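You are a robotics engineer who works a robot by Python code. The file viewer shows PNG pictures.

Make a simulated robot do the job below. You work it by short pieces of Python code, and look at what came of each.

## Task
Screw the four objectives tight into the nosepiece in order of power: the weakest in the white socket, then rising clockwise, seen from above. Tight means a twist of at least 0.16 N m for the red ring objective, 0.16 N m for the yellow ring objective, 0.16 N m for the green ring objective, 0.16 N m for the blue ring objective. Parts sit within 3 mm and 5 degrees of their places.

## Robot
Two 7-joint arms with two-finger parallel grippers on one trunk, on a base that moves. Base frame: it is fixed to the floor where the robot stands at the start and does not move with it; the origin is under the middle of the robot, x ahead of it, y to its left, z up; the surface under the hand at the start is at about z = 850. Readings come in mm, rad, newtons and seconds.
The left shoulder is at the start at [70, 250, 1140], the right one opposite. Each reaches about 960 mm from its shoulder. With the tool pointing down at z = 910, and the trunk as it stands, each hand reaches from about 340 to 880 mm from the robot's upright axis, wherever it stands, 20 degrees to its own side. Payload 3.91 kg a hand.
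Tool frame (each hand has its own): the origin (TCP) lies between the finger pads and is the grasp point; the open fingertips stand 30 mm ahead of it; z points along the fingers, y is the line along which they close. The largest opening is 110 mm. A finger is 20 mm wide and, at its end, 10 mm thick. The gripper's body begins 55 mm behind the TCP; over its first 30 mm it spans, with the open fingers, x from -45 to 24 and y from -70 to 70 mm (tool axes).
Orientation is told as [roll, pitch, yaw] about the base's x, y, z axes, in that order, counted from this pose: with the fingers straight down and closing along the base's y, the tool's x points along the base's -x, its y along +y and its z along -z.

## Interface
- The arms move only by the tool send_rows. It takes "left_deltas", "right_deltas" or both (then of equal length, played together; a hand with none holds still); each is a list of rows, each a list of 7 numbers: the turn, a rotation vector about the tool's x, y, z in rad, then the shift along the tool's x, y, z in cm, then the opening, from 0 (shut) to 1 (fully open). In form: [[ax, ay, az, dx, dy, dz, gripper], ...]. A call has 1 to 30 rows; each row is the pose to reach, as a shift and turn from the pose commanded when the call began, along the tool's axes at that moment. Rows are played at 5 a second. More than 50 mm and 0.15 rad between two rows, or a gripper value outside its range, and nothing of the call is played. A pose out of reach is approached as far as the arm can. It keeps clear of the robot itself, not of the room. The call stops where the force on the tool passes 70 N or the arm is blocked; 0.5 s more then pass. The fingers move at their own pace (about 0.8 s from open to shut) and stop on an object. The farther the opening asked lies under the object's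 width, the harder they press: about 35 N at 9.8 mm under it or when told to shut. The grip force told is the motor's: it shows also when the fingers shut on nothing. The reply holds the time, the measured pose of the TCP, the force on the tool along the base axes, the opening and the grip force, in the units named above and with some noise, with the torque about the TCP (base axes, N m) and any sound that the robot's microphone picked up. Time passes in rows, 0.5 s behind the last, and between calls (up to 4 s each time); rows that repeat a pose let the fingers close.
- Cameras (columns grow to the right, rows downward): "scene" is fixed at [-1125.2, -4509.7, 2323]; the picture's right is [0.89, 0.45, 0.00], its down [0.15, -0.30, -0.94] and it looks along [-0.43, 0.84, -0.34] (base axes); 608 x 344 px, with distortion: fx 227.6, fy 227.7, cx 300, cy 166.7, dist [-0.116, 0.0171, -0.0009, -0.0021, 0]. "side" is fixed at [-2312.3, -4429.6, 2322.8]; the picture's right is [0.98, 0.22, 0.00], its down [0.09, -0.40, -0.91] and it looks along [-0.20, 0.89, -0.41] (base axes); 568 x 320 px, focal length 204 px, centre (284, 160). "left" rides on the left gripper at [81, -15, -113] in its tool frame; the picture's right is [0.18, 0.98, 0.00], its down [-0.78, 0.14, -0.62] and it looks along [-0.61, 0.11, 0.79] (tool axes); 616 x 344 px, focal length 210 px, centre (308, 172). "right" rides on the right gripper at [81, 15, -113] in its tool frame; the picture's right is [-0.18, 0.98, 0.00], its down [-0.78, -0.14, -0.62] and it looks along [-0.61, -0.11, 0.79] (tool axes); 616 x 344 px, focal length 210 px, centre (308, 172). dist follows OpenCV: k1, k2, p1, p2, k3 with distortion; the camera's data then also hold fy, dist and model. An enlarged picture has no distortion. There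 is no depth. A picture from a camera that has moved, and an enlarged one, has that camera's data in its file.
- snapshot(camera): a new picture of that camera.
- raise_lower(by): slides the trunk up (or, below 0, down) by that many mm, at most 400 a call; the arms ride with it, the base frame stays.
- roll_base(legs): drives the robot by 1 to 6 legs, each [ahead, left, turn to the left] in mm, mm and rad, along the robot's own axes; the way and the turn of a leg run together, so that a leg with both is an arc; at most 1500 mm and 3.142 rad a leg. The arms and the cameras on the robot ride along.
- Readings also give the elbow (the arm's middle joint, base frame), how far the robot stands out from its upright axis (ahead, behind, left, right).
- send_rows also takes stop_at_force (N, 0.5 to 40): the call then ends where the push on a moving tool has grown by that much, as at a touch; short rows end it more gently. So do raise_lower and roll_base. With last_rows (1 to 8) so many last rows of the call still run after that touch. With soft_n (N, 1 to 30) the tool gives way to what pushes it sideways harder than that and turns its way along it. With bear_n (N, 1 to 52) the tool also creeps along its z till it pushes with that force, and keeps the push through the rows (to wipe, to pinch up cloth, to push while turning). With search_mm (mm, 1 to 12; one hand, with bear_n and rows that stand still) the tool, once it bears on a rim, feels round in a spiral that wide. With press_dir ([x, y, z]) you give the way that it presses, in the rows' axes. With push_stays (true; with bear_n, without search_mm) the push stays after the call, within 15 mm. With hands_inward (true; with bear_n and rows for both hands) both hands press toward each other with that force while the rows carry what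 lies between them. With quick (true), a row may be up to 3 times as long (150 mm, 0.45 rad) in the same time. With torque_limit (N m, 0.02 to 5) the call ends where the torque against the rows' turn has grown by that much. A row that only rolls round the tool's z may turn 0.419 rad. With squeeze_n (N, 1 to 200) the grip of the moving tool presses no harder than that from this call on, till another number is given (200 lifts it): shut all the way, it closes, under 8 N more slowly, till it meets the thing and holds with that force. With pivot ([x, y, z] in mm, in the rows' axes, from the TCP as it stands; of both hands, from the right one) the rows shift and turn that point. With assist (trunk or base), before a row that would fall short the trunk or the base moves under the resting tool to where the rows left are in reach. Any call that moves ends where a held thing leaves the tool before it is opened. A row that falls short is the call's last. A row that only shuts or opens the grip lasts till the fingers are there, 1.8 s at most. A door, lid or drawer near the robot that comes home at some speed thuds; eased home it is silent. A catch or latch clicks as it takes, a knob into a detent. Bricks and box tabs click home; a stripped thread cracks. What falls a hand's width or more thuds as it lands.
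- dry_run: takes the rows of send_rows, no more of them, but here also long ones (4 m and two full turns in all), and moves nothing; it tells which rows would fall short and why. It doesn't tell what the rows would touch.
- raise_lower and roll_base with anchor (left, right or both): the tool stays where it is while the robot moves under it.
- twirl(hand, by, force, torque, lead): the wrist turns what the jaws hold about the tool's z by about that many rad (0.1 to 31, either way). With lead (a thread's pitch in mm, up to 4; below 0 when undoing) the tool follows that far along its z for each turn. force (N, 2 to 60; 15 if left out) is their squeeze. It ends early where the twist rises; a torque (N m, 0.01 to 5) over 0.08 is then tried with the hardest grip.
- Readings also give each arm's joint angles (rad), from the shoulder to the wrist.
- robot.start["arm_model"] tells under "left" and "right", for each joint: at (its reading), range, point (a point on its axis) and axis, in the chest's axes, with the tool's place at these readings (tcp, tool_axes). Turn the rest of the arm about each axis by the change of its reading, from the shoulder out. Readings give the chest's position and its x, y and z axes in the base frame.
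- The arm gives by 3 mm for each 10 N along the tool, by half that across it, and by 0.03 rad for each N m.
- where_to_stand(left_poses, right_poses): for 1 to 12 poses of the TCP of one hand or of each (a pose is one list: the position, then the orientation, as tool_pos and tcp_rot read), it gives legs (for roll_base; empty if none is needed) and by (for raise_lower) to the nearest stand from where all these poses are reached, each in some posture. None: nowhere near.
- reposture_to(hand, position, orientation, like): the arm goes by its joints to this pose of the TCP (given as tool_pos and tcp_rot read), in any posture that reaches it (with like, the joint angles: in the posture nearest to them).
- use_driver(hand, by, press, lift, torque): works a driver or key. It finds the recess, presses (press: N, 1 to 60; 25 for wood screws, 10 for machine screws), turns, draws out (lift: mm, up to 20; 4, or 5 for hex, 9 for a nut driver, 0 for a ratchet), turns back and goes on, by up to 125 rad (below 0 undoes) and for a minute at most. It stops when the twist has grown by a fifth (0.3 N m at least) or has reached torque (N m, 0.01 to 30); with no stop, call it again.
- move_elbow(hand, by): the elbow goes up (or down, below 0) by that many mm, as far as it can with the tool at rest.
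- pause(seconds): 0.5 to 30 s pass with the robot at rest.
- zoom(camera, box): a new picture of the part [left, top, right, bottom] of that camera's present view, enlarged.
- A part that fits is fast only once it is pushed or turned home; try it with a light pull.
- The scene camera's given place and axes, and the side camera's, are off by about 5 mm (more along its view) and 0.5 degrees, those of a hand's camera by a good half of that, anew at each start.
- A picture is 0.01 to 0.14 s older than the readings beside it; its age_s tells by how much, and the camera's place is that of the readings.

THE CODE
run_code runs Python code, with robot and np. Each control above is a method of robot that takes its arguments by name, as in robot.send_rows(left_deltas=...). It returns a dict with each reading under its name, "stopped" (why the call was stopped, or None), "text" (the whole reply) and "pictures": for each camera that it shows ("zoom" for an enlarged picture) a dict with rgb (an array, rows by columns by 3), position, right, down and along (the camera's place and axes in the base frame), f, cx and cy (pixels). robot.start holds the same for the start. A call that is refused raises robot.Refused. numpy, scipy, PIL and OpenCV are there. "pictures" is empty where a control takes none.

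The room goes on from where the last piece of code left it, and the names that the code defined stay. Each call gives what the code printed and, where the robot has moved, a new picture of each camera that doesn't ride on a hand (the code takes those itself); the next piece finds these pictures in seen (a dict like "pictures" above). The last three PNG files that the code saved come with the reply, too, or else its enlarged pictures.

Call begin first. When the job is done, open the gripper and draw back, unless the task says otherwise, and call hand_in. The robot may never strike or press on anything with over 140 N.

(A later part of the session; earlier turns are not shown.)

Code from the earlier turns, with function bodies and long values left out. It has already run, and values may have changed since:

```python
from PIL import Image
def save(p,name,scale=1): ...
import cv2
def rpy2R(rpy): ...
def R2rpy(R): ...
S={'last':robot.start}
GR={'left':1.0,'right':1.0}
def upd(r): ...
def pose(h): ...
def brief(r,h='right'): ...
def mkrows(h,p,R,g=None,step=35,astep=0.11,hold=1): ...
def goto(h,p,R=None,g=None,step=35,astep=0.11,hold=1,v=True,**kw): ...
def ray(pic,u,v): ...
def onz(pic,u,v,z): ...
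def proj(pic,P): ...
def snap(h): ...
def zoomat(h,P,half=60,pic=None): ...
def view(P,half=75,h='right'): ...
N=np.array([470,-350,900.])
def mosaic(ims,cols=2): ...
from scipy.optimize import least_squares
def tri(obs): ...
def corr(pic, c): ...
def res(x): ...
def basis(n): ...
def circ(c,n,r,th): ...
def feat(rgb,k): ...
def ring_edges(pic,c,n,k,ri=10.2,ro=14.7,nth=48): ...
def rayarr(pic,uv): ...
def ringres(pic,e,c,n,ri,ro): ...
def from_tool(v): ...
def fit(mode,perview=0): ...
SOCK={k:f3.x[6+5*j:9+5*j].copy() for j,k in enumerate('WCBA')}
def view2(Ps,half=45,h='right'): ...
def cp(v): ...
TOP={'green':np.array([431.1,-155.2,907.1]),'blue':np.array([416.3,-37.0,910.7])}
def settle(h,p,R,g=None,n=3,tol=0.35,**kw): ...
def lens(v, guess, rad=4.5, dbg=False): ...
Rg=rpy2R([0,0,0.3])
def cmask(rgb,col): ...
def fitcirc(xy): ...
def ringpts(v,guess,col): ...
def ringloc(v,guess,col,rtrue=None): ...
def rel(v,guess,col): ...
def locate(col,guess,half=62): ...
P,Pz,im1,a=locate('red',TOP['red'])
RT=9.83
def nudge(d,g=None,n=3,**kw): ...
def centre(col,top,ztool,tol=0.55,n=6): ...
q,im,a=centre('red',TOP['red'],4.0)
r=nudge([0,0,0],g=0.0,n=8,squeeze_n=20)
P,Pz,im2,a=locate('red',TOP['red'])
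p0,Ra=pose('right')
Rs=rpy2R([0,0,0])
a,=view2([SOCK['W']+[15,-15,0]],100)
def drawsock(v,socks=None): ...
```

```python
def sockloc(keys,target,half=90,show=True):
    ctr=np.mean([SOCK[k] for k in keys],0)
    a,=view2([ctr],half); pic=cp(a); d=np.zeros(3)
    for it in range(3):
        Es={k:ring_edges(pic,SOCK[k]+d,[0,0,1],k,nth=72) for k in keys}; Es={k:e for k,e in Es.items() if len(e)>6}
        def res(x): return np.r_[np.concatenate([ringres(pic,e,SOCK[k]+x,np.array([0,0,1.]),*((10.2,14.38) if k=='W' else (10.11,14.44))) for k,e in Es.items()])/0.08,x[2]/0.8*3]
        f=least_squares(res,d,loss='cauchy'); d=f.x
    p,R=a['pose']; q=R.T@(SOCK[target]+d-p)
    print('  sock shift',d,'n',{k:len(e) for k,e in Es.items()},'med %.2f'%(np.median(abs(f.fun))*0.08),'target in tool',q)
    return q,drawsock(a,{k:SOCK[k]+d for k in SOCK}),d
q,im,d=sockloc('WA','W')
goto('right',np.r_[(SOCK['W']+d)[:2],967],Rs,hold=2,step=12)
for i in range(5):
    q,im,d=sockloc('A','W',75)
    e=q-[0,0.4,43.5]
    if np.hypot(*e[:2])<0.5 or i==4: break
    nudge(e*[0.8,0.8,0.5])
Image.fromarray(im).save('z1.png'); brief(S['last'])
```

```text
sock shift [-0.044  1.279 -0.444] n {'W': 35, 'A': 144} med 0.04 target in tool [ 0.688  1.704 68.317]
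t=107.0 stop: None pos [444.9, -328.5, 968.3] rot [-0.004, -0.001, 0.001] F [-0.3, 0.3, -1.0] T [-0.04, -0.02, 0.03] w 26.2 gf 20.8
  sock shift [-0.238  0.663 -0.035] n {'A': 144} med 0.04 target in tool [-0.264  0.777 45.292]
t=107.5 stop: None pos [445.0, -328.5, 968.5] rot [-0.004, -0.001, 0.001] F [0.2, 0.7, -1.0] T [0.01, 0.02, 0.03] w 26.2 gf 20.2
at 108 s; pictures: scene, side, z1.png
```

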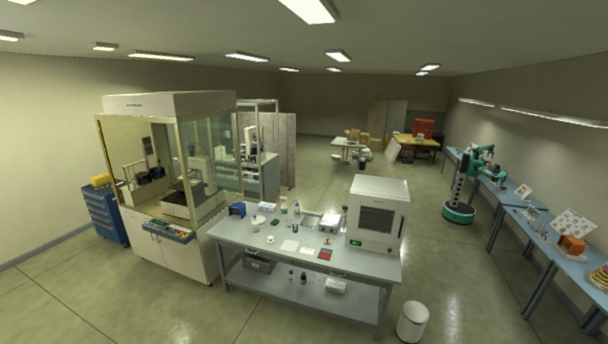

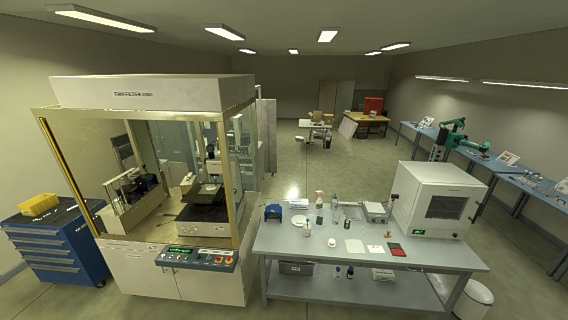

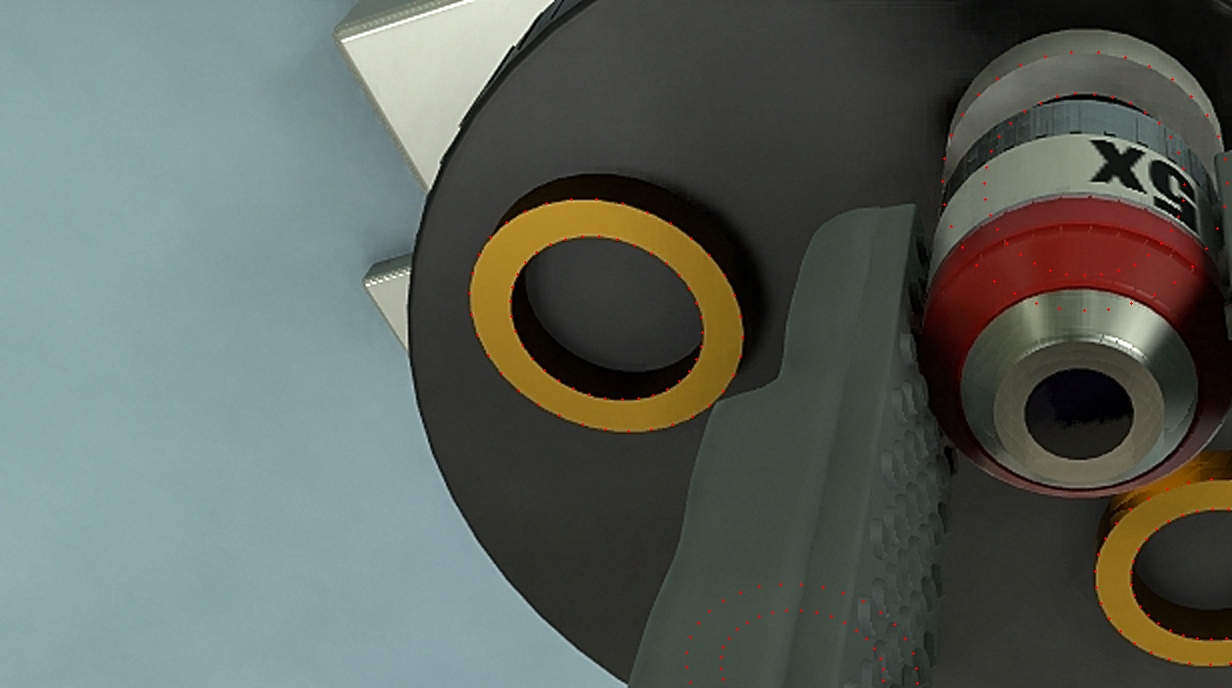

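```python
r=nudge([0,0,0],n=10,bear_n=5); print(r['text'])
q,im,d=sockloc('A','W',75)
Image.fromarray(im).save('z1.png')
P,Pz,im2,a=locate('red',pose('right')[0]-[0,0,4.3])
```

```text
clock: 109.7
left_tool_pos: [418.5, 519.4, 1202.2]
left_tcp_rot: [-0.002, 0.002, 0.395]
left_wrist_force: [0.4, 1.1, 0.5]
left_mean force: [-0.11, -0.08, 0.1]
left_ft_torque: [0.0, 0.03, -0.04]
left_grip_width: 110.1
left_gripper_force: 0.1
left_joint angles: [2.92, 1.346, -2.379, 1.798, -1.203, 2.023, -2.323]
left_elbow: [107.2, 635.1, 1225.6]
right_tool_pos: [445.8, -328.5, 960.6]
right_tcp_rot: [-0.004, -0.002, 0.003]
right_wrist_force: [1.3, 0.6, 4.4]
right_mean force: [1.07, 0.34, 1.1]
right_ft_torque: [0.02, 0.07, 0.01]
right_grip_width: 26.2
right_gripper_force: 21.0
right_joint angles: [1.543, 1.243, -1.47, 2.213, -1.538, 1.635, -2.175]
right_elbow: [218.0, -623.5, 1123.1]
right joints allow a turn about the tool's z of: [5.061, -0.698]
trunk travel left (down, up): [-563.0, 377.0]
robot x, y, heading: [-0.5, 0.3, -0.001]
stands out: [500.0, 290.0, 712.0, 695.0]
chest position: [3.6, 1.3, 1128.8]
chest axes: [[1.0, 0.0001, -0.0026], [-0.0001, 1.0, -0.0007], [0.0026, 0.0007, 1.0]]
  sock shift [-0.335  0.617  0.881] n {'A': 144} med 0.04 target in tool [ 0.661  0.698 36.475]
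   red at [ 446.234 -328.104  956.3  ] r 9.87 e 0.03 size-based [ 445.907 -328.043  956.795] | in tool [-0.427  0.412  4.299] [-0.101  0.472  3.804]
at 111 s; pictures: scene, side, z1.png
```

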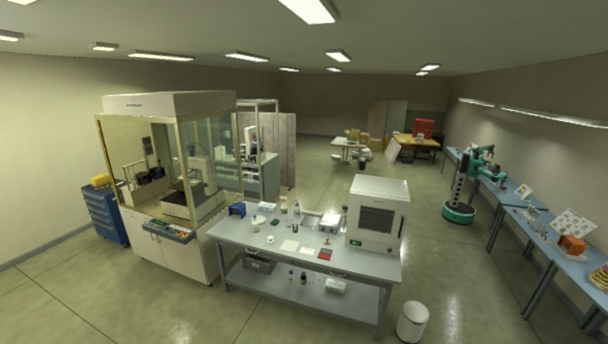

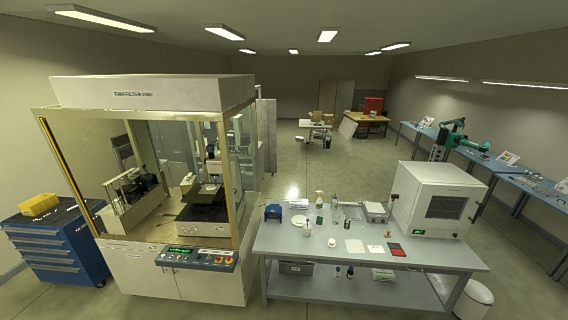

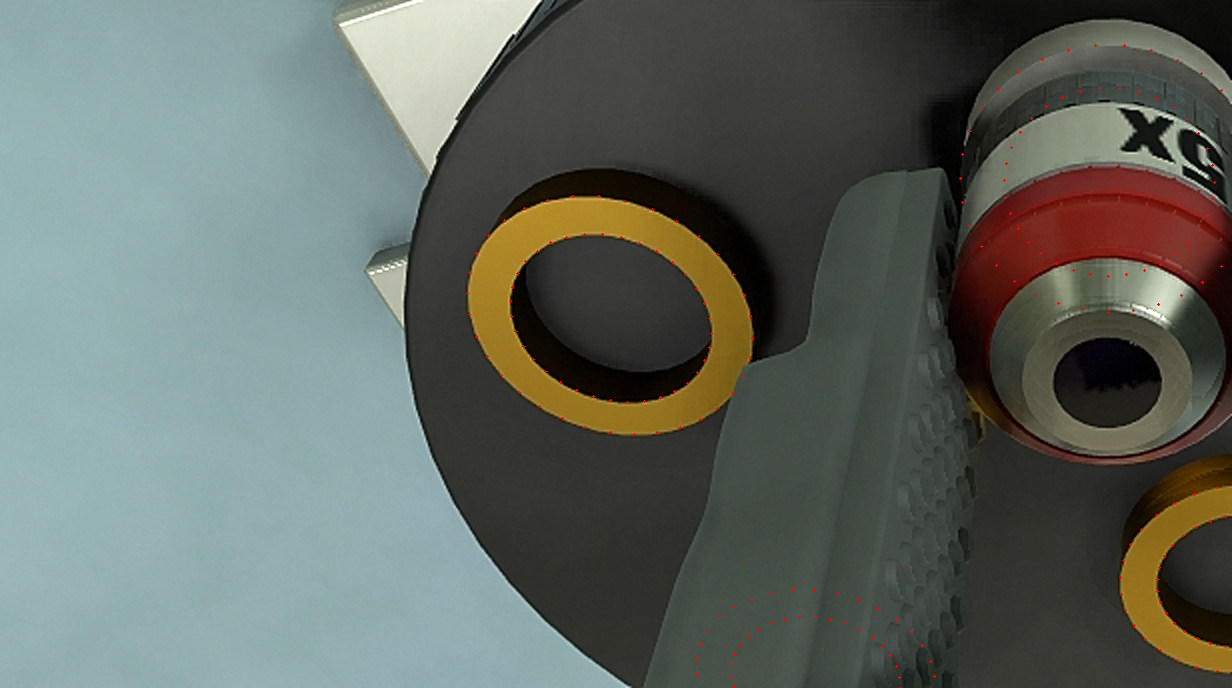

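```python
def turn(ang,step=0.15,g=None,hold=2,**kw):
    g=GR['right'] if g is None else g; GR['right']=g
    n=int(np.ceil(abs(ang)/step)); rows=[[0,0,float(ang*k/n),0,0,0,g] for k in range(1,n+1)]; rows+=[rows[-1]]*hold
    r=upd(robot.send_rows(right_deltas=rows,**kw)); brief(r)
    for ln in r['text'].split('\n'):
        if not ln.startswith(('left_','right_','clock','trunk','robot x','stands','chest')) or 'right_mean' in ln: print('   ',ln)
    return r
r=nudge([0,0,0],n=6,bear_n=5); brief(r)
r=turn(-0.5,bear_n=4)
r=turn(1.5,bear_n=5,torque_limit=0.1)
r=turn(1.5,bear_n=5,torque_limit=0.1)
a,=view2([SOCK['W']+[0,0,10]],80); Image.fromarray(drawsock(a)).save('z1.png')
```

```text
t=112.1 stop: None pos [445.8, -328.5, 960.6] rot [-0.004, -0.002, 0.003] F [3.0, 0.5, 3.6] T [0.02, 0.04, -0.03] w 26.2 gf 20.6
t=113.6 stop: None pos [444.8, -328.0, 959.4] rot [0.0, -0.005, 0.495] F [2.5, 0.7, 4.5] T [-0.01, 0.05, -0.26] w 26.2 gf 19.0
    right_mean force: [-0.08, 0.62, 2.22]
    right joints allow a turn about the tool's z of: [5.585, -0.349]
t=116.2 stop: None pos [444.7, -328.5, 959.2] rot [0.001, -0.004, -0.998] F [1.0, -2.4, 4.4] T [0.02, -0.02, 0.0] w 26.2 gf 18.1
    right_mean force: [0.63, -3.12, 4.67]
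    right joints allow a turn about the tool's z of: [4.014, -1.745]
t=118.8 stop: None pos [445.0, -329.0, 958.8] rot [0.004, -0.002, -2.495] F [0.5, -0.4, 4.2] T [-0.01, -0.01, 0.04] w 26.2 gf 18.1
    right_mean force: [0.62, -0.58, 4.04]
    right joints allow a turn about the tool's z of: [2.618, -3.316]
at 119 s; pictures: scene, side, z1.png
```

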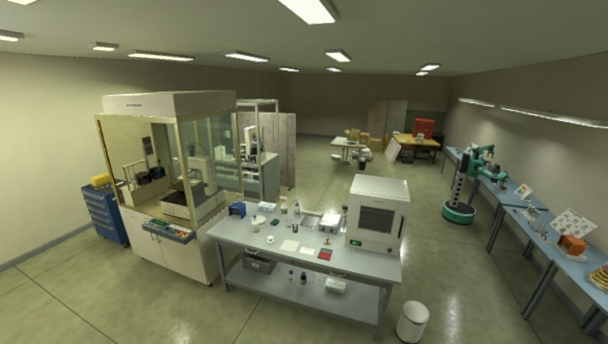

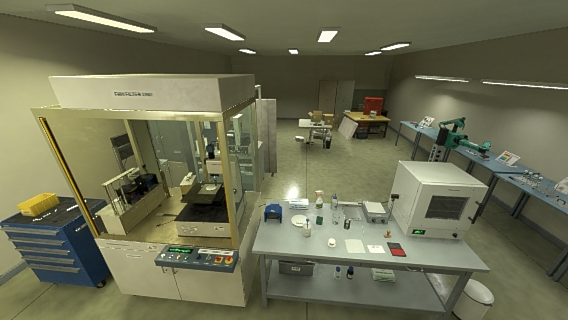

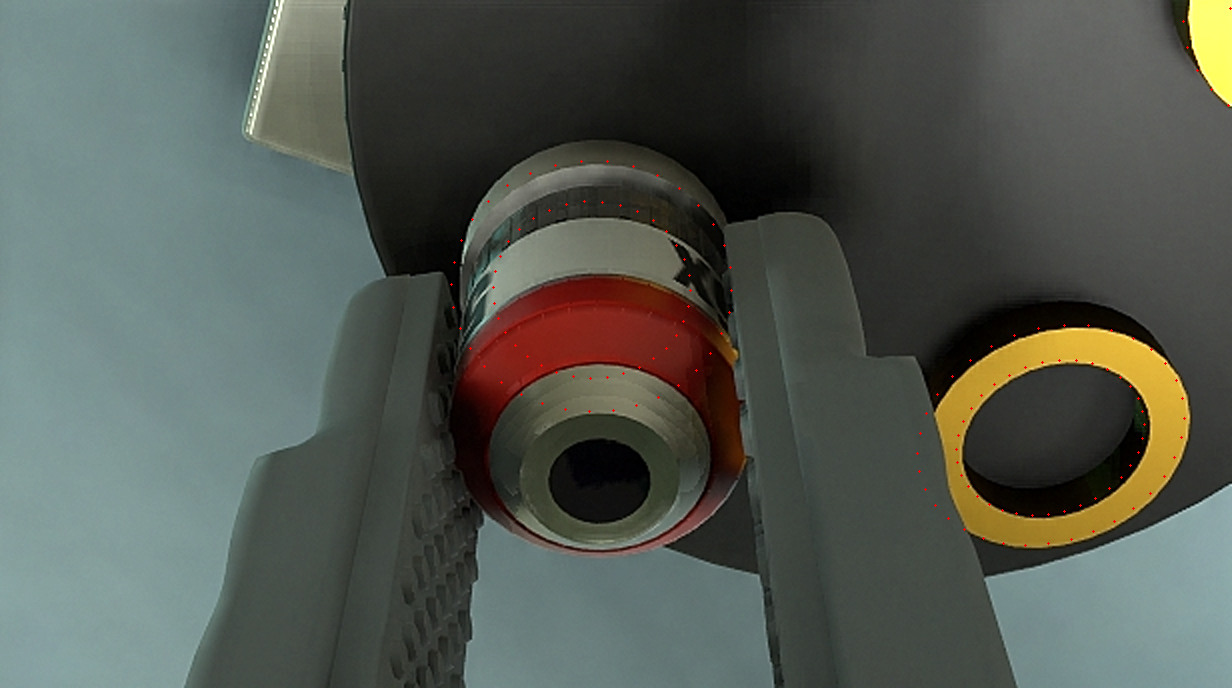

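```python
def tw(by,force=15,torque=0.22,lead=0.7):
    r=upd(robot.twirl(hand='right',by=by,force=force,torque=torque,lead=lead)); brief(r)
    for ln in r['text'].split('\n'):
        if not ln.startswith(('left_','right_','clock','trunk','robot x','stands','chest')) or 'right_mean' in ln: print('   ',ln)
    GR['right']=r['right_grip_width']/110
    return r
r=tw(6.3)
a,=view2([SOCK['W']+[0,0,10]],80); Image.fromarray(drawsock(a)).save('z1.png'); print(r.keys())
```

```text
t=144.8 stop: None pos [445.7, -328.3, 958.9] rot [0.002, 0.004, -2.515] F [0.7, 0.4, 0.1] T [-0.01, -0.01, -0.01] w 41.1 gf 0.0
    right_mean force: [0.02, 0.08, -0.24]
    fingers rolled: 6.301
    strokes: 4
dict_keys(['stopped', 'text', 'clock', 'left_tool_pos', 'left_tcp_rot', 'left_wrist_force', 'left_mean force', 'left_ft_torque', 'left_grip_width', 'left_gripper_force', 'left_joint angles', 'left_elbow', 'right_tool_pos', 'right_tcp_rot', 'right_wrist_force', 'right_mean force', 'right_ft_torque', 'right_grip_width', 'right_gripper_force', 'right_joint angles', 'right_elbow', 'trunk travel left (down, up)', 'robot x, y, heading', 'stands out', 'chest position', 'chest axes', 'fingers rolled', 'strokes', 'pictures'])
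at 145 s; pictures: scene, side, z1.png
```

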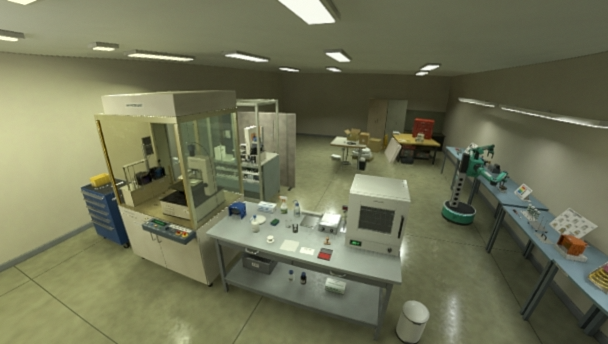

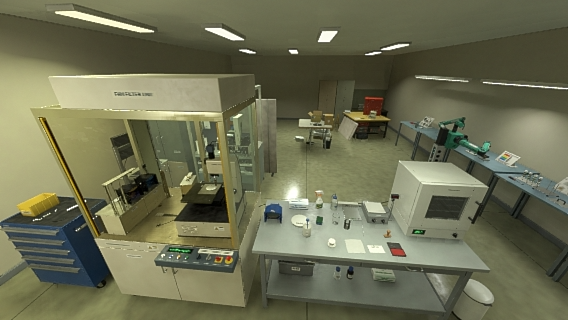

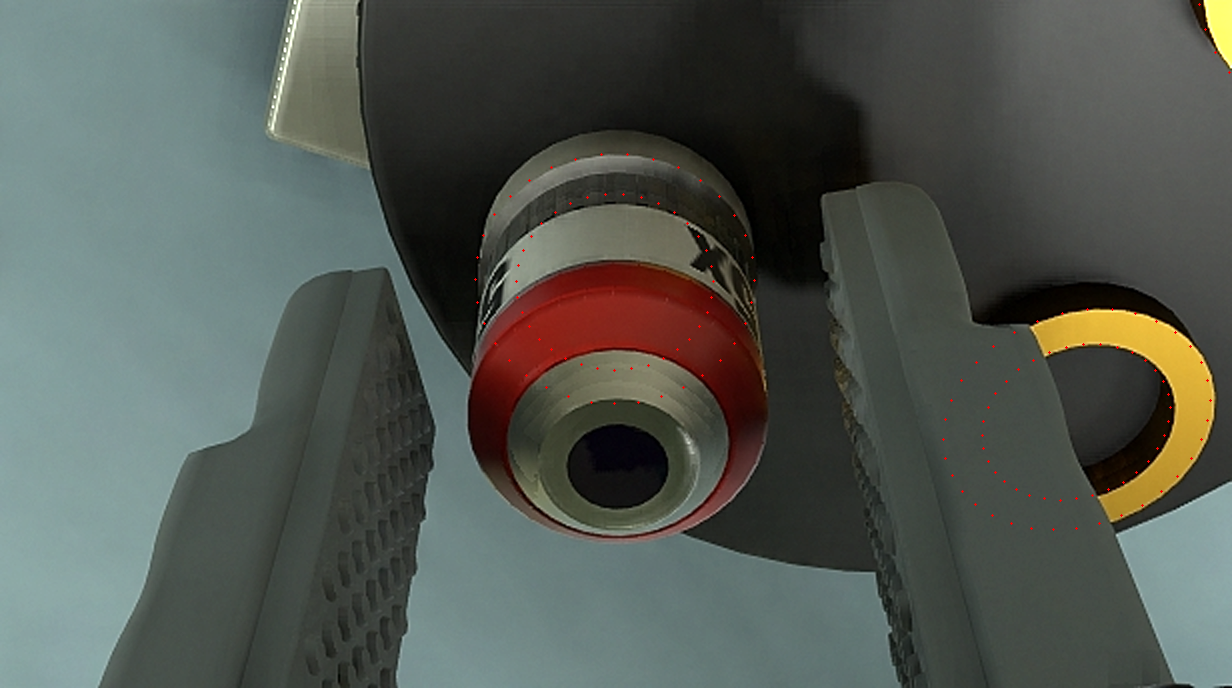

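```python
r=tw(19)
a,=view2([SOCK['W']+[0,0,10]],80); Image.fromarray(drawsock(a)).save('z1.png')
```

```text
t=210.3 stop: the twist at the wrist rose to the torque asked for pos [445.8, -328.8, 959.9] rot [0.001, -0.001, -1.923] F [0.3, -0.2, -0.5] T [0.0, -0.03, -0.03] w 41.1 gf 0.1
    right_mean force: [-0.13, 0.04, -0.21]
    fingers rolled: 15.97
    strokes: 8
    stopped: the twist at the wrist rose to the torque asked for
at 211 s; pictures: scene, side, z1.png
```

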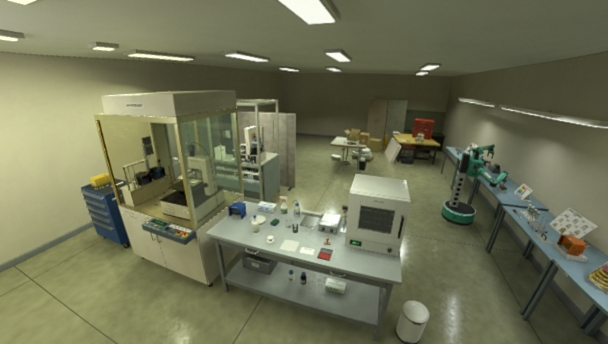

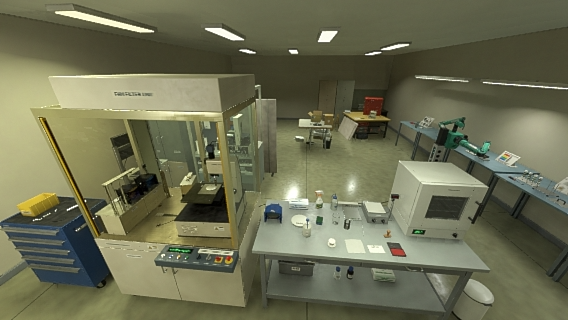

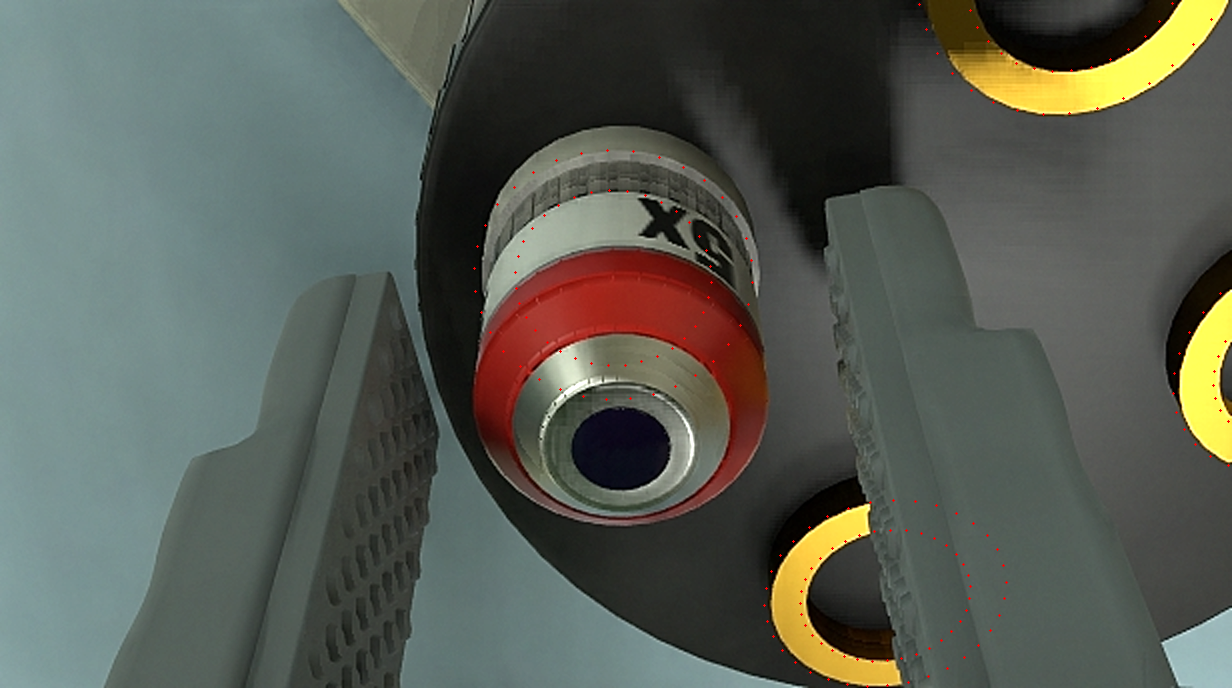

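```python
def label_strip(v,c,z0,z1,r_=13.8):
    pic=cp(v); o=pic['position']; th0=np.arctan2(o[1]-c[1],o[0]-c[0]); 
    return th0
def unwrap(v,c,th0,z0,z1,r_=13.8):
    pic=cp(v); th=th0+np.linspace(-1.1,1.1,441); zs=np.linspace(z1,z0,120)
    P=np.stack([np.c_[c[0]+r_*np.cos(th),c[1]+r_*np.sin(th),np.full_like(th,z)] for z in zs])
    uv=proj(pic,P); return cv2.remap(pic['rgb'],uv[...,0].astype(np.float32),uv[...,1].astype(np.float32),cv2.INTER_LINEAR)
def torque_check(k,col,ztop,sq=16,ang=0.16):
    c=SOCK[k]
    P,Pz,_,a0=locate(col,np.r_[c[:2],ztop],80); c0=P
    th0=label_strip(a0,c,0,0); g0=GR['right']
    r=nudge([0,0,0],g=0.0,n=8,squeeze_n=sq); brief(r)
    base=np.mean([upd(robot.pause(seconds=0.5))['right_ft_torque'][2] for _ in range(4)])
    r=turn(ang,step=0.02,hold=1,torque_limit=0.3)
    T=[r['right_ft_torque'][2]]+[upd(robot.pause(seconds=0.5))['right_ft_torque'][2] for _ in range(5)]
    print('base %.3f'%base,'T',T,'mean %.3f'%np.mean(T))
    r=nudge([0,0,0],g=g0,n=5); brief(r)
    r=turn(-ang,step=0.1)
    P,Pz,_,a1=locate(col,np.r_[c[:2],ztop],80)
    im=np.vstack([unwrap(a0,c0,th0,920,950),unwrap(a1,P,th0,920,950)])
    return cv2.resize(np.clip(im*1.5,0,255).astype(np.uint8),None,fx=2,fy=2)
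im=torque_check('W','red',953.5); Image.fromarray(im).save('z1.png')
```

```text
red at [ 445.935 -329.416  953.5  ] r 9.74 e 0.04 size-based [ 445.567 -330.041  952.401] | in tool [-0.619  0.367  6.401] [-1.332  0.237  7.501]
t=213.9 stop: None pos [445.6, -328.8, 959.6] rot [0.003, 0.001, -1.921] F [-1.0, 1.2, 0.6] T [-0.01, -0.05, 0.03] w 26.0 gf 13.7
t=218.2 stop: None pos [445.4, -329.2, 959.6] rot [0.001, 0.004, -2.075] F [-0.9, -0.5, 0.9] T [0.01, 0.03, 0.17] w 26.5 gf 14.7
    right joints allow a turn about the tool's z of: [2.967, -2.793]
base 0.022 T [0.17, 0.14, 0.16, 0.18, 0.14, 0.14] mean 0.155
t=222.1 stop: None pos [445.5, -329.2, 960.0] rot [0.001, 0.004, -2.077] F [0.0, 0.3, -0.4] T [0.01, 0.01, -0.02] w 41.2 gf 0.0
t=223.0 stop: None pos [443.7, -329.1, 959.6] rot [0.005, -0.004, -1.916] F [0.0, -0.1, 0.1] T [0.01, -0.01, 0.02] w 41.2 gf 0.1
    right_mean force: [-0.4, 0.15, 0.72]
    right joints allow a turn about the tool's z of: [3.142, -2.618]
   red at [ 444.848 -329.571  953.5  ] r 9.76 e 0.05 size-based [ 444.585 -330.039  952.685] | in tool [-0.027  1.209  6.106] [-0.554  1.118  6.923]
at 224 s; pictures: scene, side, z1.png
```

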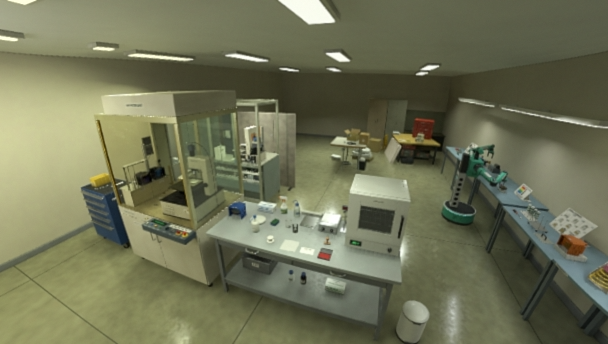

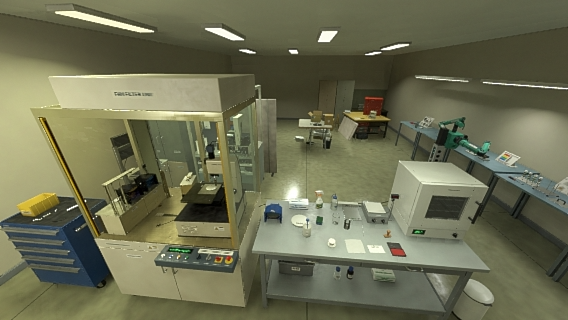

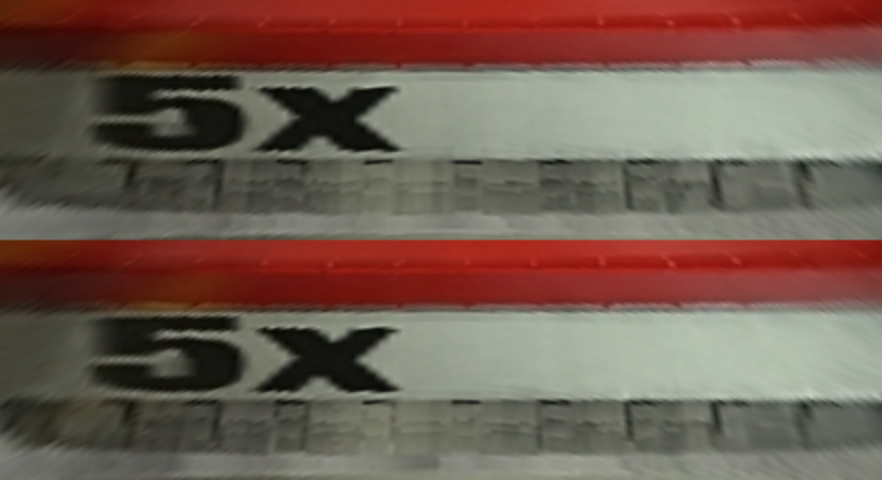

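```python
q,_,_=centre('red',np.r_[SOCK['W'][:2],953.0],6.5,tol=0.7,n=4)
im=torque_check('W','red',953.0,sq=22,ang=0.2); Image.fromarray(im).save('z1.png')
```

```text
red at [ 444.674 -329.924  953.   ] r 9.84 e 0.04 size-based [ 444.717 -329.848  953.133] | in tool [-0.415  1.164  6.708] [-0.329  1.178  6.575]
   red at [ 444.676 -329.953  953.   ] r 9.84 e 0.04 size-based [ 444.722 -329.872  953.142] | in tool [-0.442  1.175  6.708] [-0.351  1.191  6.565]
   red at [ 445.248 -330.697  953.   ] r 9.84 e 0.04 size-based [ 445.304 -330.602  953.166] | in tool [-0.442 -0.449  6.3  ] [-0.334 -0.428  6.133]
   red at [ 444.535 -329.519  953.   ] r 9.74 e 0.04 size-based [ 444.158 -330.17   951.85 ] | in tool [1.195 0.33  5.297] [0.459 0.192 6.449]
off [ 0.827 -0.239 -0.627]
   red at [ 444.53  -329.499  953.   ] r 9.70 e 0.05 size-based [ 443.993 -330.426  951.364] | in tool [1.211 0.318 5.297] [0.164 0.121 6.936]
t=230.6 stop: None pos [443.5, -330.5, 958.4] rot [0.004, 0.0, -1.919] F [-1.1, 0.0, 0.1] T [-0.02, 0.01, 0.01] w 26.0 gf 20.2
t=235.6 stop: stopped in row 9 (right hand): the torque grew by the amount asked; the commanded pose is now the measured one pos [443.4, -330.3, 958.4] rot [0.002, -0.002, -2.065] F [-0.2, 0.9, -0.2] T [-0.02, 0.01, -0.2] w 26.0 gf 20.5
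    right joints allow a turn about the tool's z of: [3.142, -2.793]
    stopped in row 9 (right hand): the torque grew by the amount asked; the commanded pose is now the measured one
base 0.020 T [-0.2, -0.26, -0.17, -0.2, -0.18, -0.17] mean -0.197
t=239.5 stop: None pos [443.3, -330.4, 958.8] rot [0.007, 0.005, -2.061] F [-0.1, -1.6, -0.1] T [0.02, 0.01, -0.02] w 41.0 gf 0.2
t=240.4 stop: None pos [443.3, -330.2, 958.4] rot [0.005, 0.003, -1.855] F [0.1, 0.2, 0.8] T [0.0, 0.01, 0.0] w 41.0 gf 0.1
    right_mean force: [-0.23, 0.12, 0.11]
    right joints allow a turn about the tool's z of: [3.316, -2.618]
   red at [ 444.529 -329.494  953.   ] r 9.70 e 0.04 size-based [ 444.045 -330.472  951.306] | in tool [1.105 0.929 5.407] [0.024 0.735 7.097]
at 241 s; pictures: scene, side, z1.png
```

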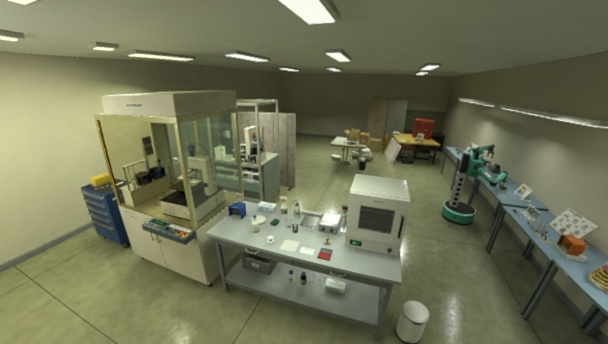

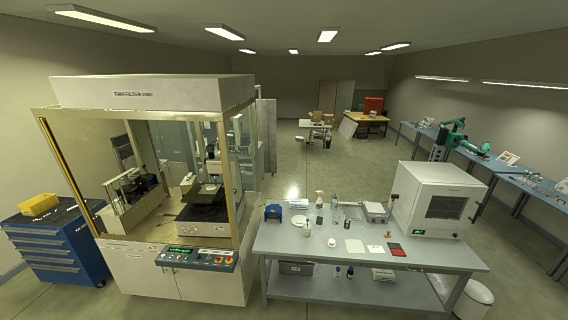

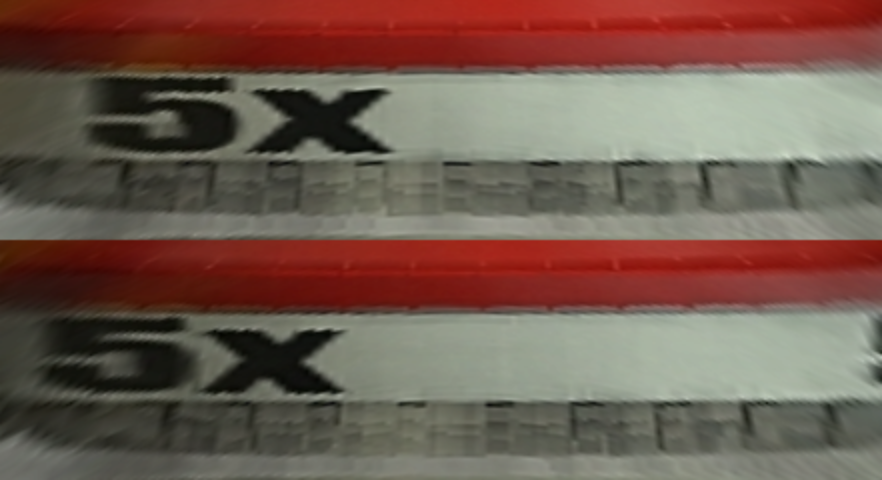

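```python
im=torque_check('W','red',952.5,sq=17.5,ang=0.16); Image.fromarray(im).save('z1.png')
```

```text
red at [ 444.415 -329.758  952.5  ] r 9.73 e 0.04 size-based [ 444.07  -330.456  951.29 ] | in tool [0.818 0.892 5.906] [0.047 0.754 7.113]
t=243.8 stop: None pos [443.6, -330.5, 958.0] rot [0.0, 0.001, -1.859] F [1.2, -3.3, 0.3] T [-0.03, -0.05, 0.03] w 26.2 gf 15.3
t=249.7 stop: None pos [443.4, -330.4, 958.1] rot [0.0, -0.002, -2.013] F [-0.7, -0.8, 0.0] T [0.01, 0.02, 0.22] w 26.1 gf 14.7
    right joints allow a turn about the tool's z of: [3.142, -2.793]
base 0.017 T [0.22, 0.2, 0.18, 0.21, 0.15, 0.2] mean 0.193
t=253.6 stop: None pos [443.5, -330.5, 958.5] rot [0.003, 0.001, -2.022] F [0.0, 0.3, 0.6] T [-0.02, -0.01, -0.02] w 41.3 gf 0.1
t=254.5 stop: None pos [443.4, -330.1, 959.8] rot [0.001, -0.001, -1.857] F [0.2, 1.5, 0.0] T [0.02, 0.0, -0.01] w 41.3 gf 0.0
    right_mean force: [0.11, 0.15, -0.16]
    right joints allow a turn about the tool's z of: [3.316, -2.618]
   red at [ 444.099 -330.707  952.5  ] r 9.83 e 0.05 size-based [ 444.102 -330.7    952.513] | in tool [-0.376  0.835  7.401] [-0.368  0.836  7.388]
at 255 s; pictures: scene, side, z1.png
```

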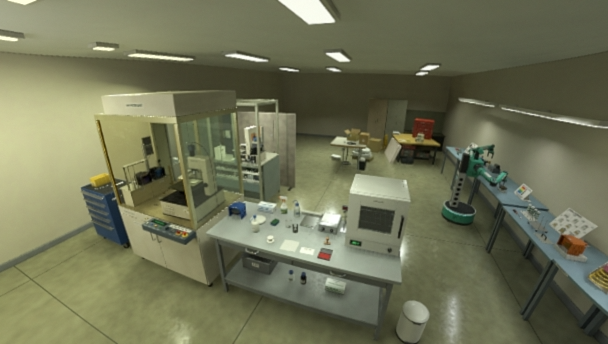

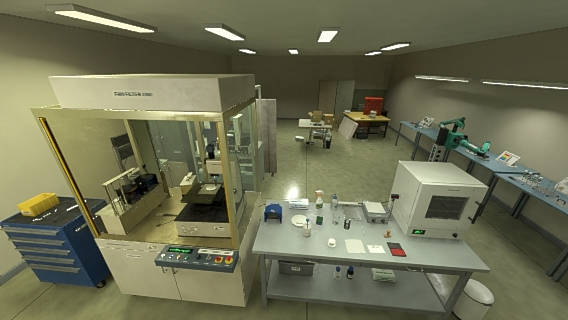

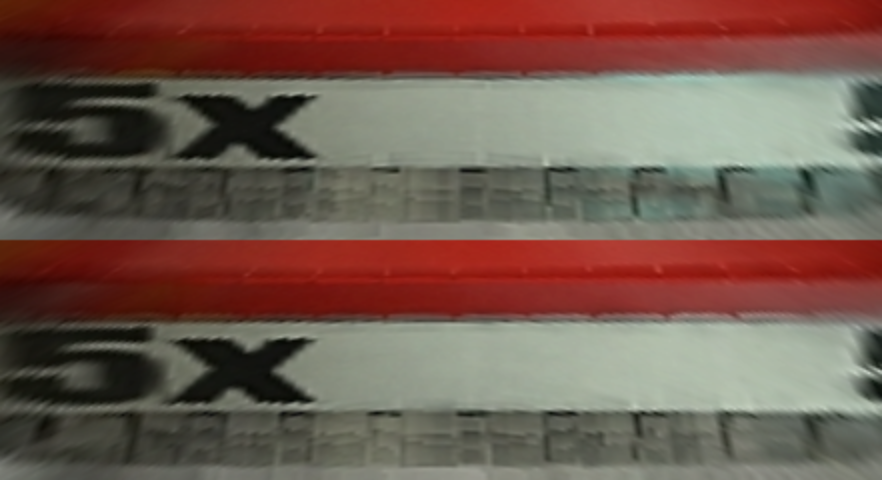

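```python
p0,Ra=pose('right')
goto('right',p0+[0,0,60],step=15)
ims=[]
for yaw in (-1.85,-0.9,0):
    goto('right',[485,-352,1020],rpy2R([0,0,yaw]),g=0.5,hold=2)
    for k in 'CBA':
        q,im,d=sockloc(k,k,100)
    ims.append(cv2.resize(drawsock(view2([N+[5,0,23]],100)[0]),None,fx=.5,fy=.5,interpolation=cv2.INTER_AREA))
    locate('red',np.r_[SOCK['W'][:2],952.5])
Image.fromarray(mosaic(ims)).save('m.png')
```

```text
t=257.2 stop: None pos [443.3, -329.7, 1018.6] rot [0.001, -0.001, -1.859] F [-1.2, 0.2, 0.4] T [0.03, 0.0, -0.01] w 41.3 gf 0.0
t=258.1 stop: None pos [485.8, -352.1, 1020.3] rot [0.001, 0.0, -1.85] F [-0.6, 0.3, -0.8] T [0.02, 0.0, 0.0] w 54.8 gf 0.0
  sock shift [0.03  0.969 1.001] n {'C': 144} med 0.04 target in tool [33.287  3.574 95.875]
  sock shift [0.012 0.987 0.92 ] n {'B': 144} med 0.06 target in tool [-15.86   24.507  95.949]
  sock shift [0.151 1.039 0.884] n {'A': 144} med 0.04 target in tool [-36.83  -24.616  95.921]
   red at [ 444.627 -328.457  952.5  ] r 9.80 e 0.05 size-based [ 444.408 -328.594  951.981] | in tool [ 11.229 -46.327  67.554] [ 11.038 -46.5    68.073]
t=263.1 stop: None pos [485.1, -352.2, 1018.5] rot [0.002, 0.001, -0.902] F [-0.8, 0.8, -0.3] T [0.0, 0.0, 0.03] w 54.8 gf 0.0
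  sock shift [ 0.063 -0.244 -1.079] n {'C': 144} med 0.04 target in tool [15.028 29.01  96.425]
  sock shift [-0.109 -0.087 -0.881] n {'B': 144} med 0.01 target in tool [-30.516   1.205  96.097]
  sock shift [ 0.015 -0.133 -1.019] n {'A': 144} med 0.04 target in tool [ -2.821 -44.352  96.157]
   red at [ 445.732 -328.889  952.5  ] r 9.73 e 0.04 size-based [ 445.71  -329.403  950.53 ] | in tool [ 42.633 -16.565  66.01 ] [ 42.241 -16.905  67.978]
t=267.9 stop: None pos [484.7, -351.8, 1020.9] rot [0.001, -0.002, 0.004] F [-0.9, 0.4, -0.8] T [0.02, -0.02, 0.01] w 54.8 gf 0.1
  sock shift [-0.822  0.351 -0.303] n {'C': 144} med 0.04 target in tool [-12.944  30.032  98.032]
  sock shift [-0.713  0.409 -0.588] n {'B': 144} med 0.04 target in tool [-19.489 -22.962  98.248]
  sock shift [-0.631  0.314 -0.725] n {'A': 144} med 0.02 target in tool [ 33.488 -29.369  98.259]
   red at [ 445.185 -328.175  952.5  ] r 9.74 e 0.04 size-based [ 445.549 -328.091  950.809] | in tool [39.58  23.775 68.345] [39.22  23.857 70.037]
at 270 s; pictures: scene, side, m.png
```

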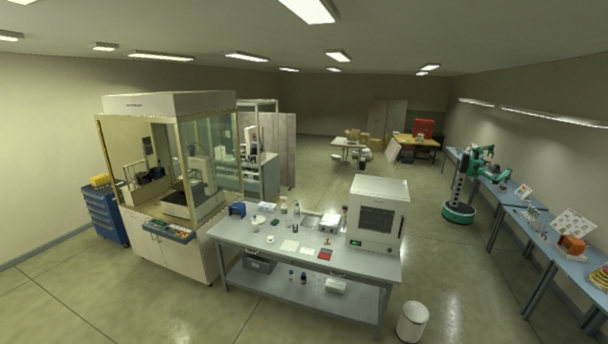

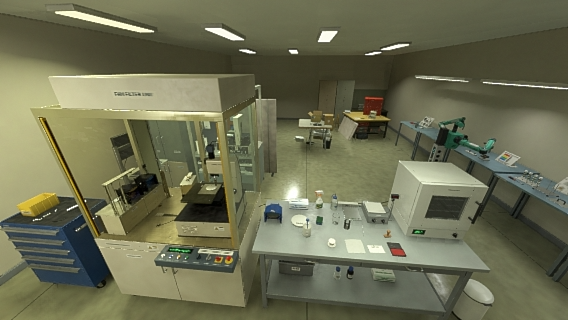

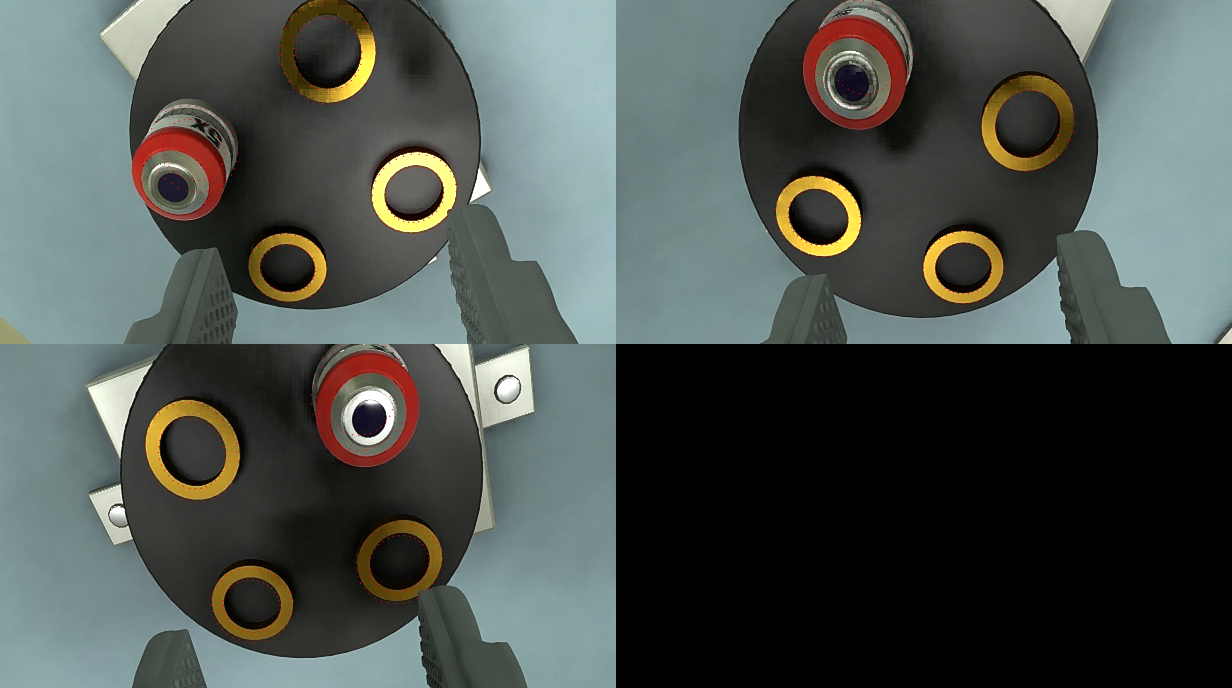

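```python
goto('right',[520,-200,1020],rpy2R([0,0,0]))
goto('right',np.r_[TOP['yellow'][:2],1000],Rg)
goto('right',np.r_[TOP['yellow'][:2],945],Rg,hold=2)
p0,Ra=pose('right')
a,=view2([p0+Ra@np.array([0,10,5])],100)
pic=cp(a); p0,Ra=a['pose']
im=cv2.resize(pic['rgb'],None,fx=2,fy=2,interpolation=cv2.INTER_CUBIC); im=np.clip(im*2.0,0,255).astype(np.uint8)
for sy in (1,-1):
  for t_ in (10,15,20):
    for z_ in np.arange(-30,31,5):
        q=proj(pic,p0+Ra@np.array([10,sy*(27.5+t_)+0.5,z_])); cv2.circle(im,(int(q[0]*2+.5),int(q[1]*2+.5)),2,(255,0,0) if z_%10 else (255,255,0),-1)
Image.fromarray(im).save('z1.png'); save(a['pic'],'r.png',2)
```

```text
t=272.7 stop: None pos [519.1, -199.7, 1021.3] rot [-0.002, -0.002, 0.002] F [0.3, 1.4, 0.0] T [-0.01, -0.01, 0.01] w 54.8 gf 0.0
t=276.3 stop: None pos [555.6, 269.5, 999.2] rot [-0.001, 0.0, 0.294] F [0.1, -0.6, -0.8] T [-0.02, 0.0, 0.01] w 54.8 gf 0.0
t=277.2 stop: None pos [551.8, 267.7, 944.2] rot [-0.003, 0.001, 0.302] F [0.5, -0.1, -0.1] T [-0.02, 0.0, 0.01] w 54.8 gf 0.1
at 278 s; pictures: scene, side, z1.png, r.png
```

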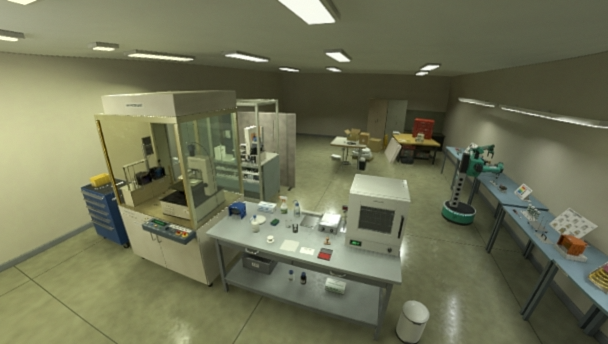

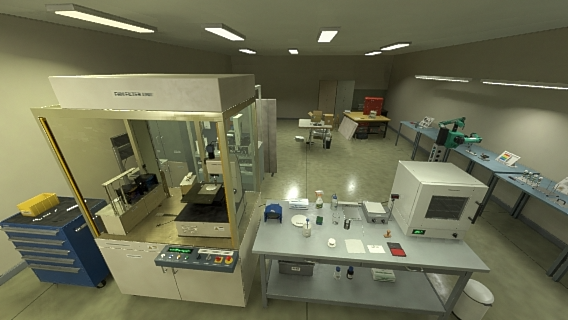

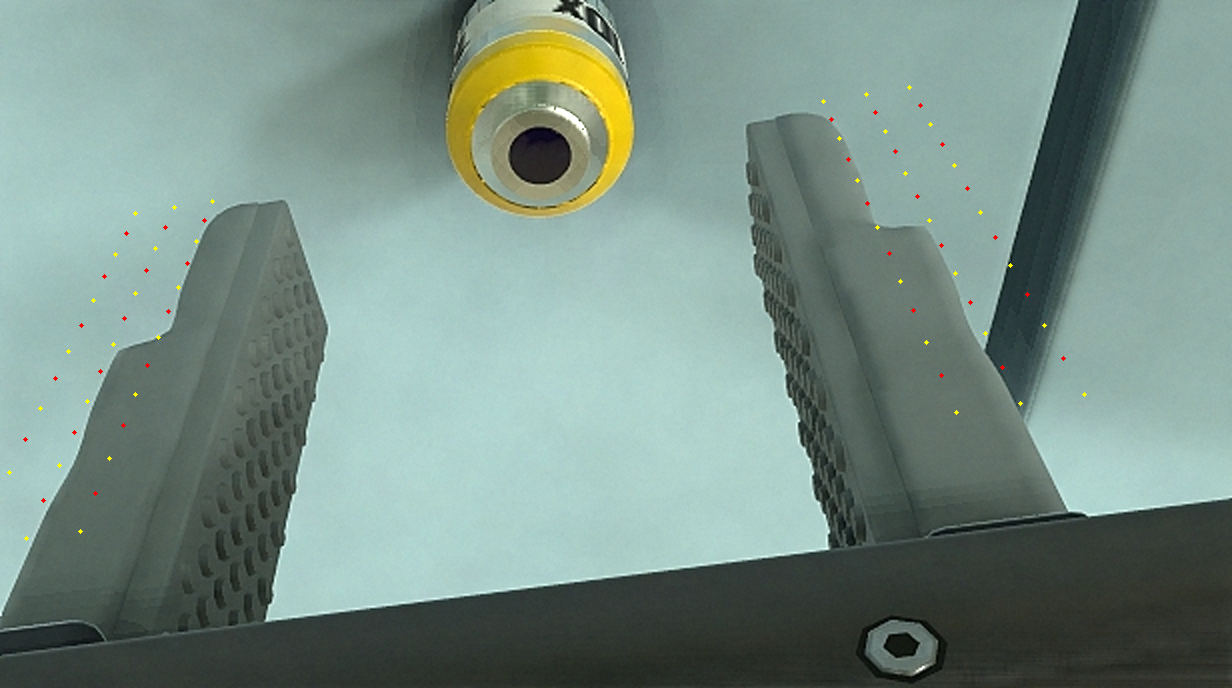

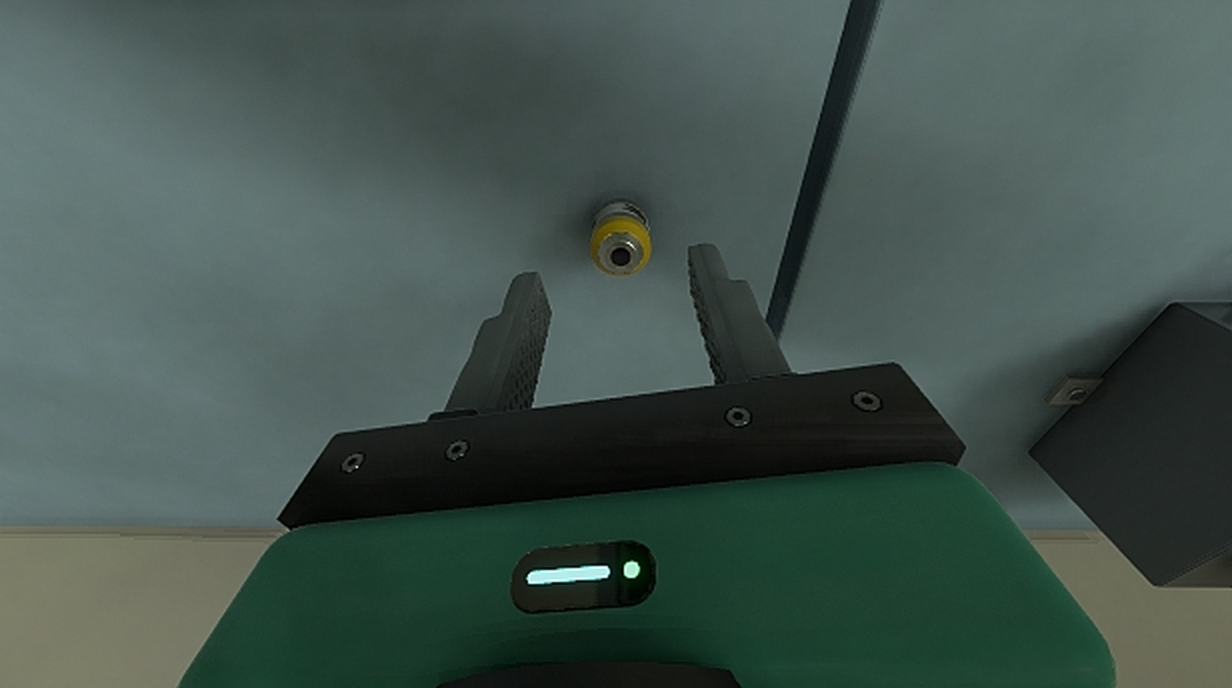

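```python
def pick(col,ztool=3.5):
    top=TOP[col]
    P,Pz,im1,a=locate(col,top)
    assert np.linalg.norm(P-top)<4
    r=goto('right',np.r_[P[:2],top[2]+ztool],Rg,hold=2,step=12,stop_at_force=6)
    assert not r['stopped']
    q,im,a=centre(col,top,ztool)
    r=nudge([0,0,0],g=0.32); brief(r)
    r=nudge([0,0,0],g=0.0,n=8,squeeze_n=20); brief(r)
    P,Pz,im2,a=locate(col,top)
    Image.fromarray(mosaic([im1,im,im2])).save('m.png')
    return a
a=pick('yellow')
```

```text
yellow at [553.217 270.332 892.036] r 9.69 e 0.04 size-based [554.418 270.499 889.553] | in tool [-2.414  1.968 52.056] [-3.613  1.777 54.539]
t=280.7 stop: None pos [553.7, 270.7, 895.4] rot [-0.003, 0.001, 0.302] F [0.6, 0.5, -0.2] T [0.02, -0.01, 0.01] w 54.8 gf 0.2
   yellow at [552.972 269.821 892.036] r 9.71 e 0.03 size-based [553.942 269.918 890.567] | in tool [ 0.888 -0.737  3.467] [-0.069 -0.929  4.936]
   yellow at [553.47  268.912 892.036] r 9.69 e 0.04 size-based [554.628 269.042 890.277] | in tool [1.197 0.291 2.964] [0.051 0.076 4.723]
   yellow at [554.072 268.541 892.036] r 9.72 e 0.04 size-based [554.998 268.652 890.637] | in tool [0.501 0.837 3.162] [-0.417  0.673  4.561]
off [0.042 0.255 0.362]
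t=285.1 stop: None pos [554.3, 268.3, 895.1] rot [0.004, -0.001, 0.304] F [0.0, 0.1, -0.6] T [0.0, -0.04, -0.05] w 34.8 gf 0.1
t=287.3 stop: None pos [554.8, 267.8, 894.9] rot [0.002, 0.004, 0.303] F [-0.6, 0.4, 0.1] T [-0.01, 0.02, 0.0] w 26.2 gf 21.2
   yellow at [553.79  268.287 892.036] r 9.73 e 0.04 size-based [554.582 268.387 890.826] | in tool [0.807 0.761 2.869] [0.016 0.617 4.076]
at 288 s; pictures: scene, side, m.png
```

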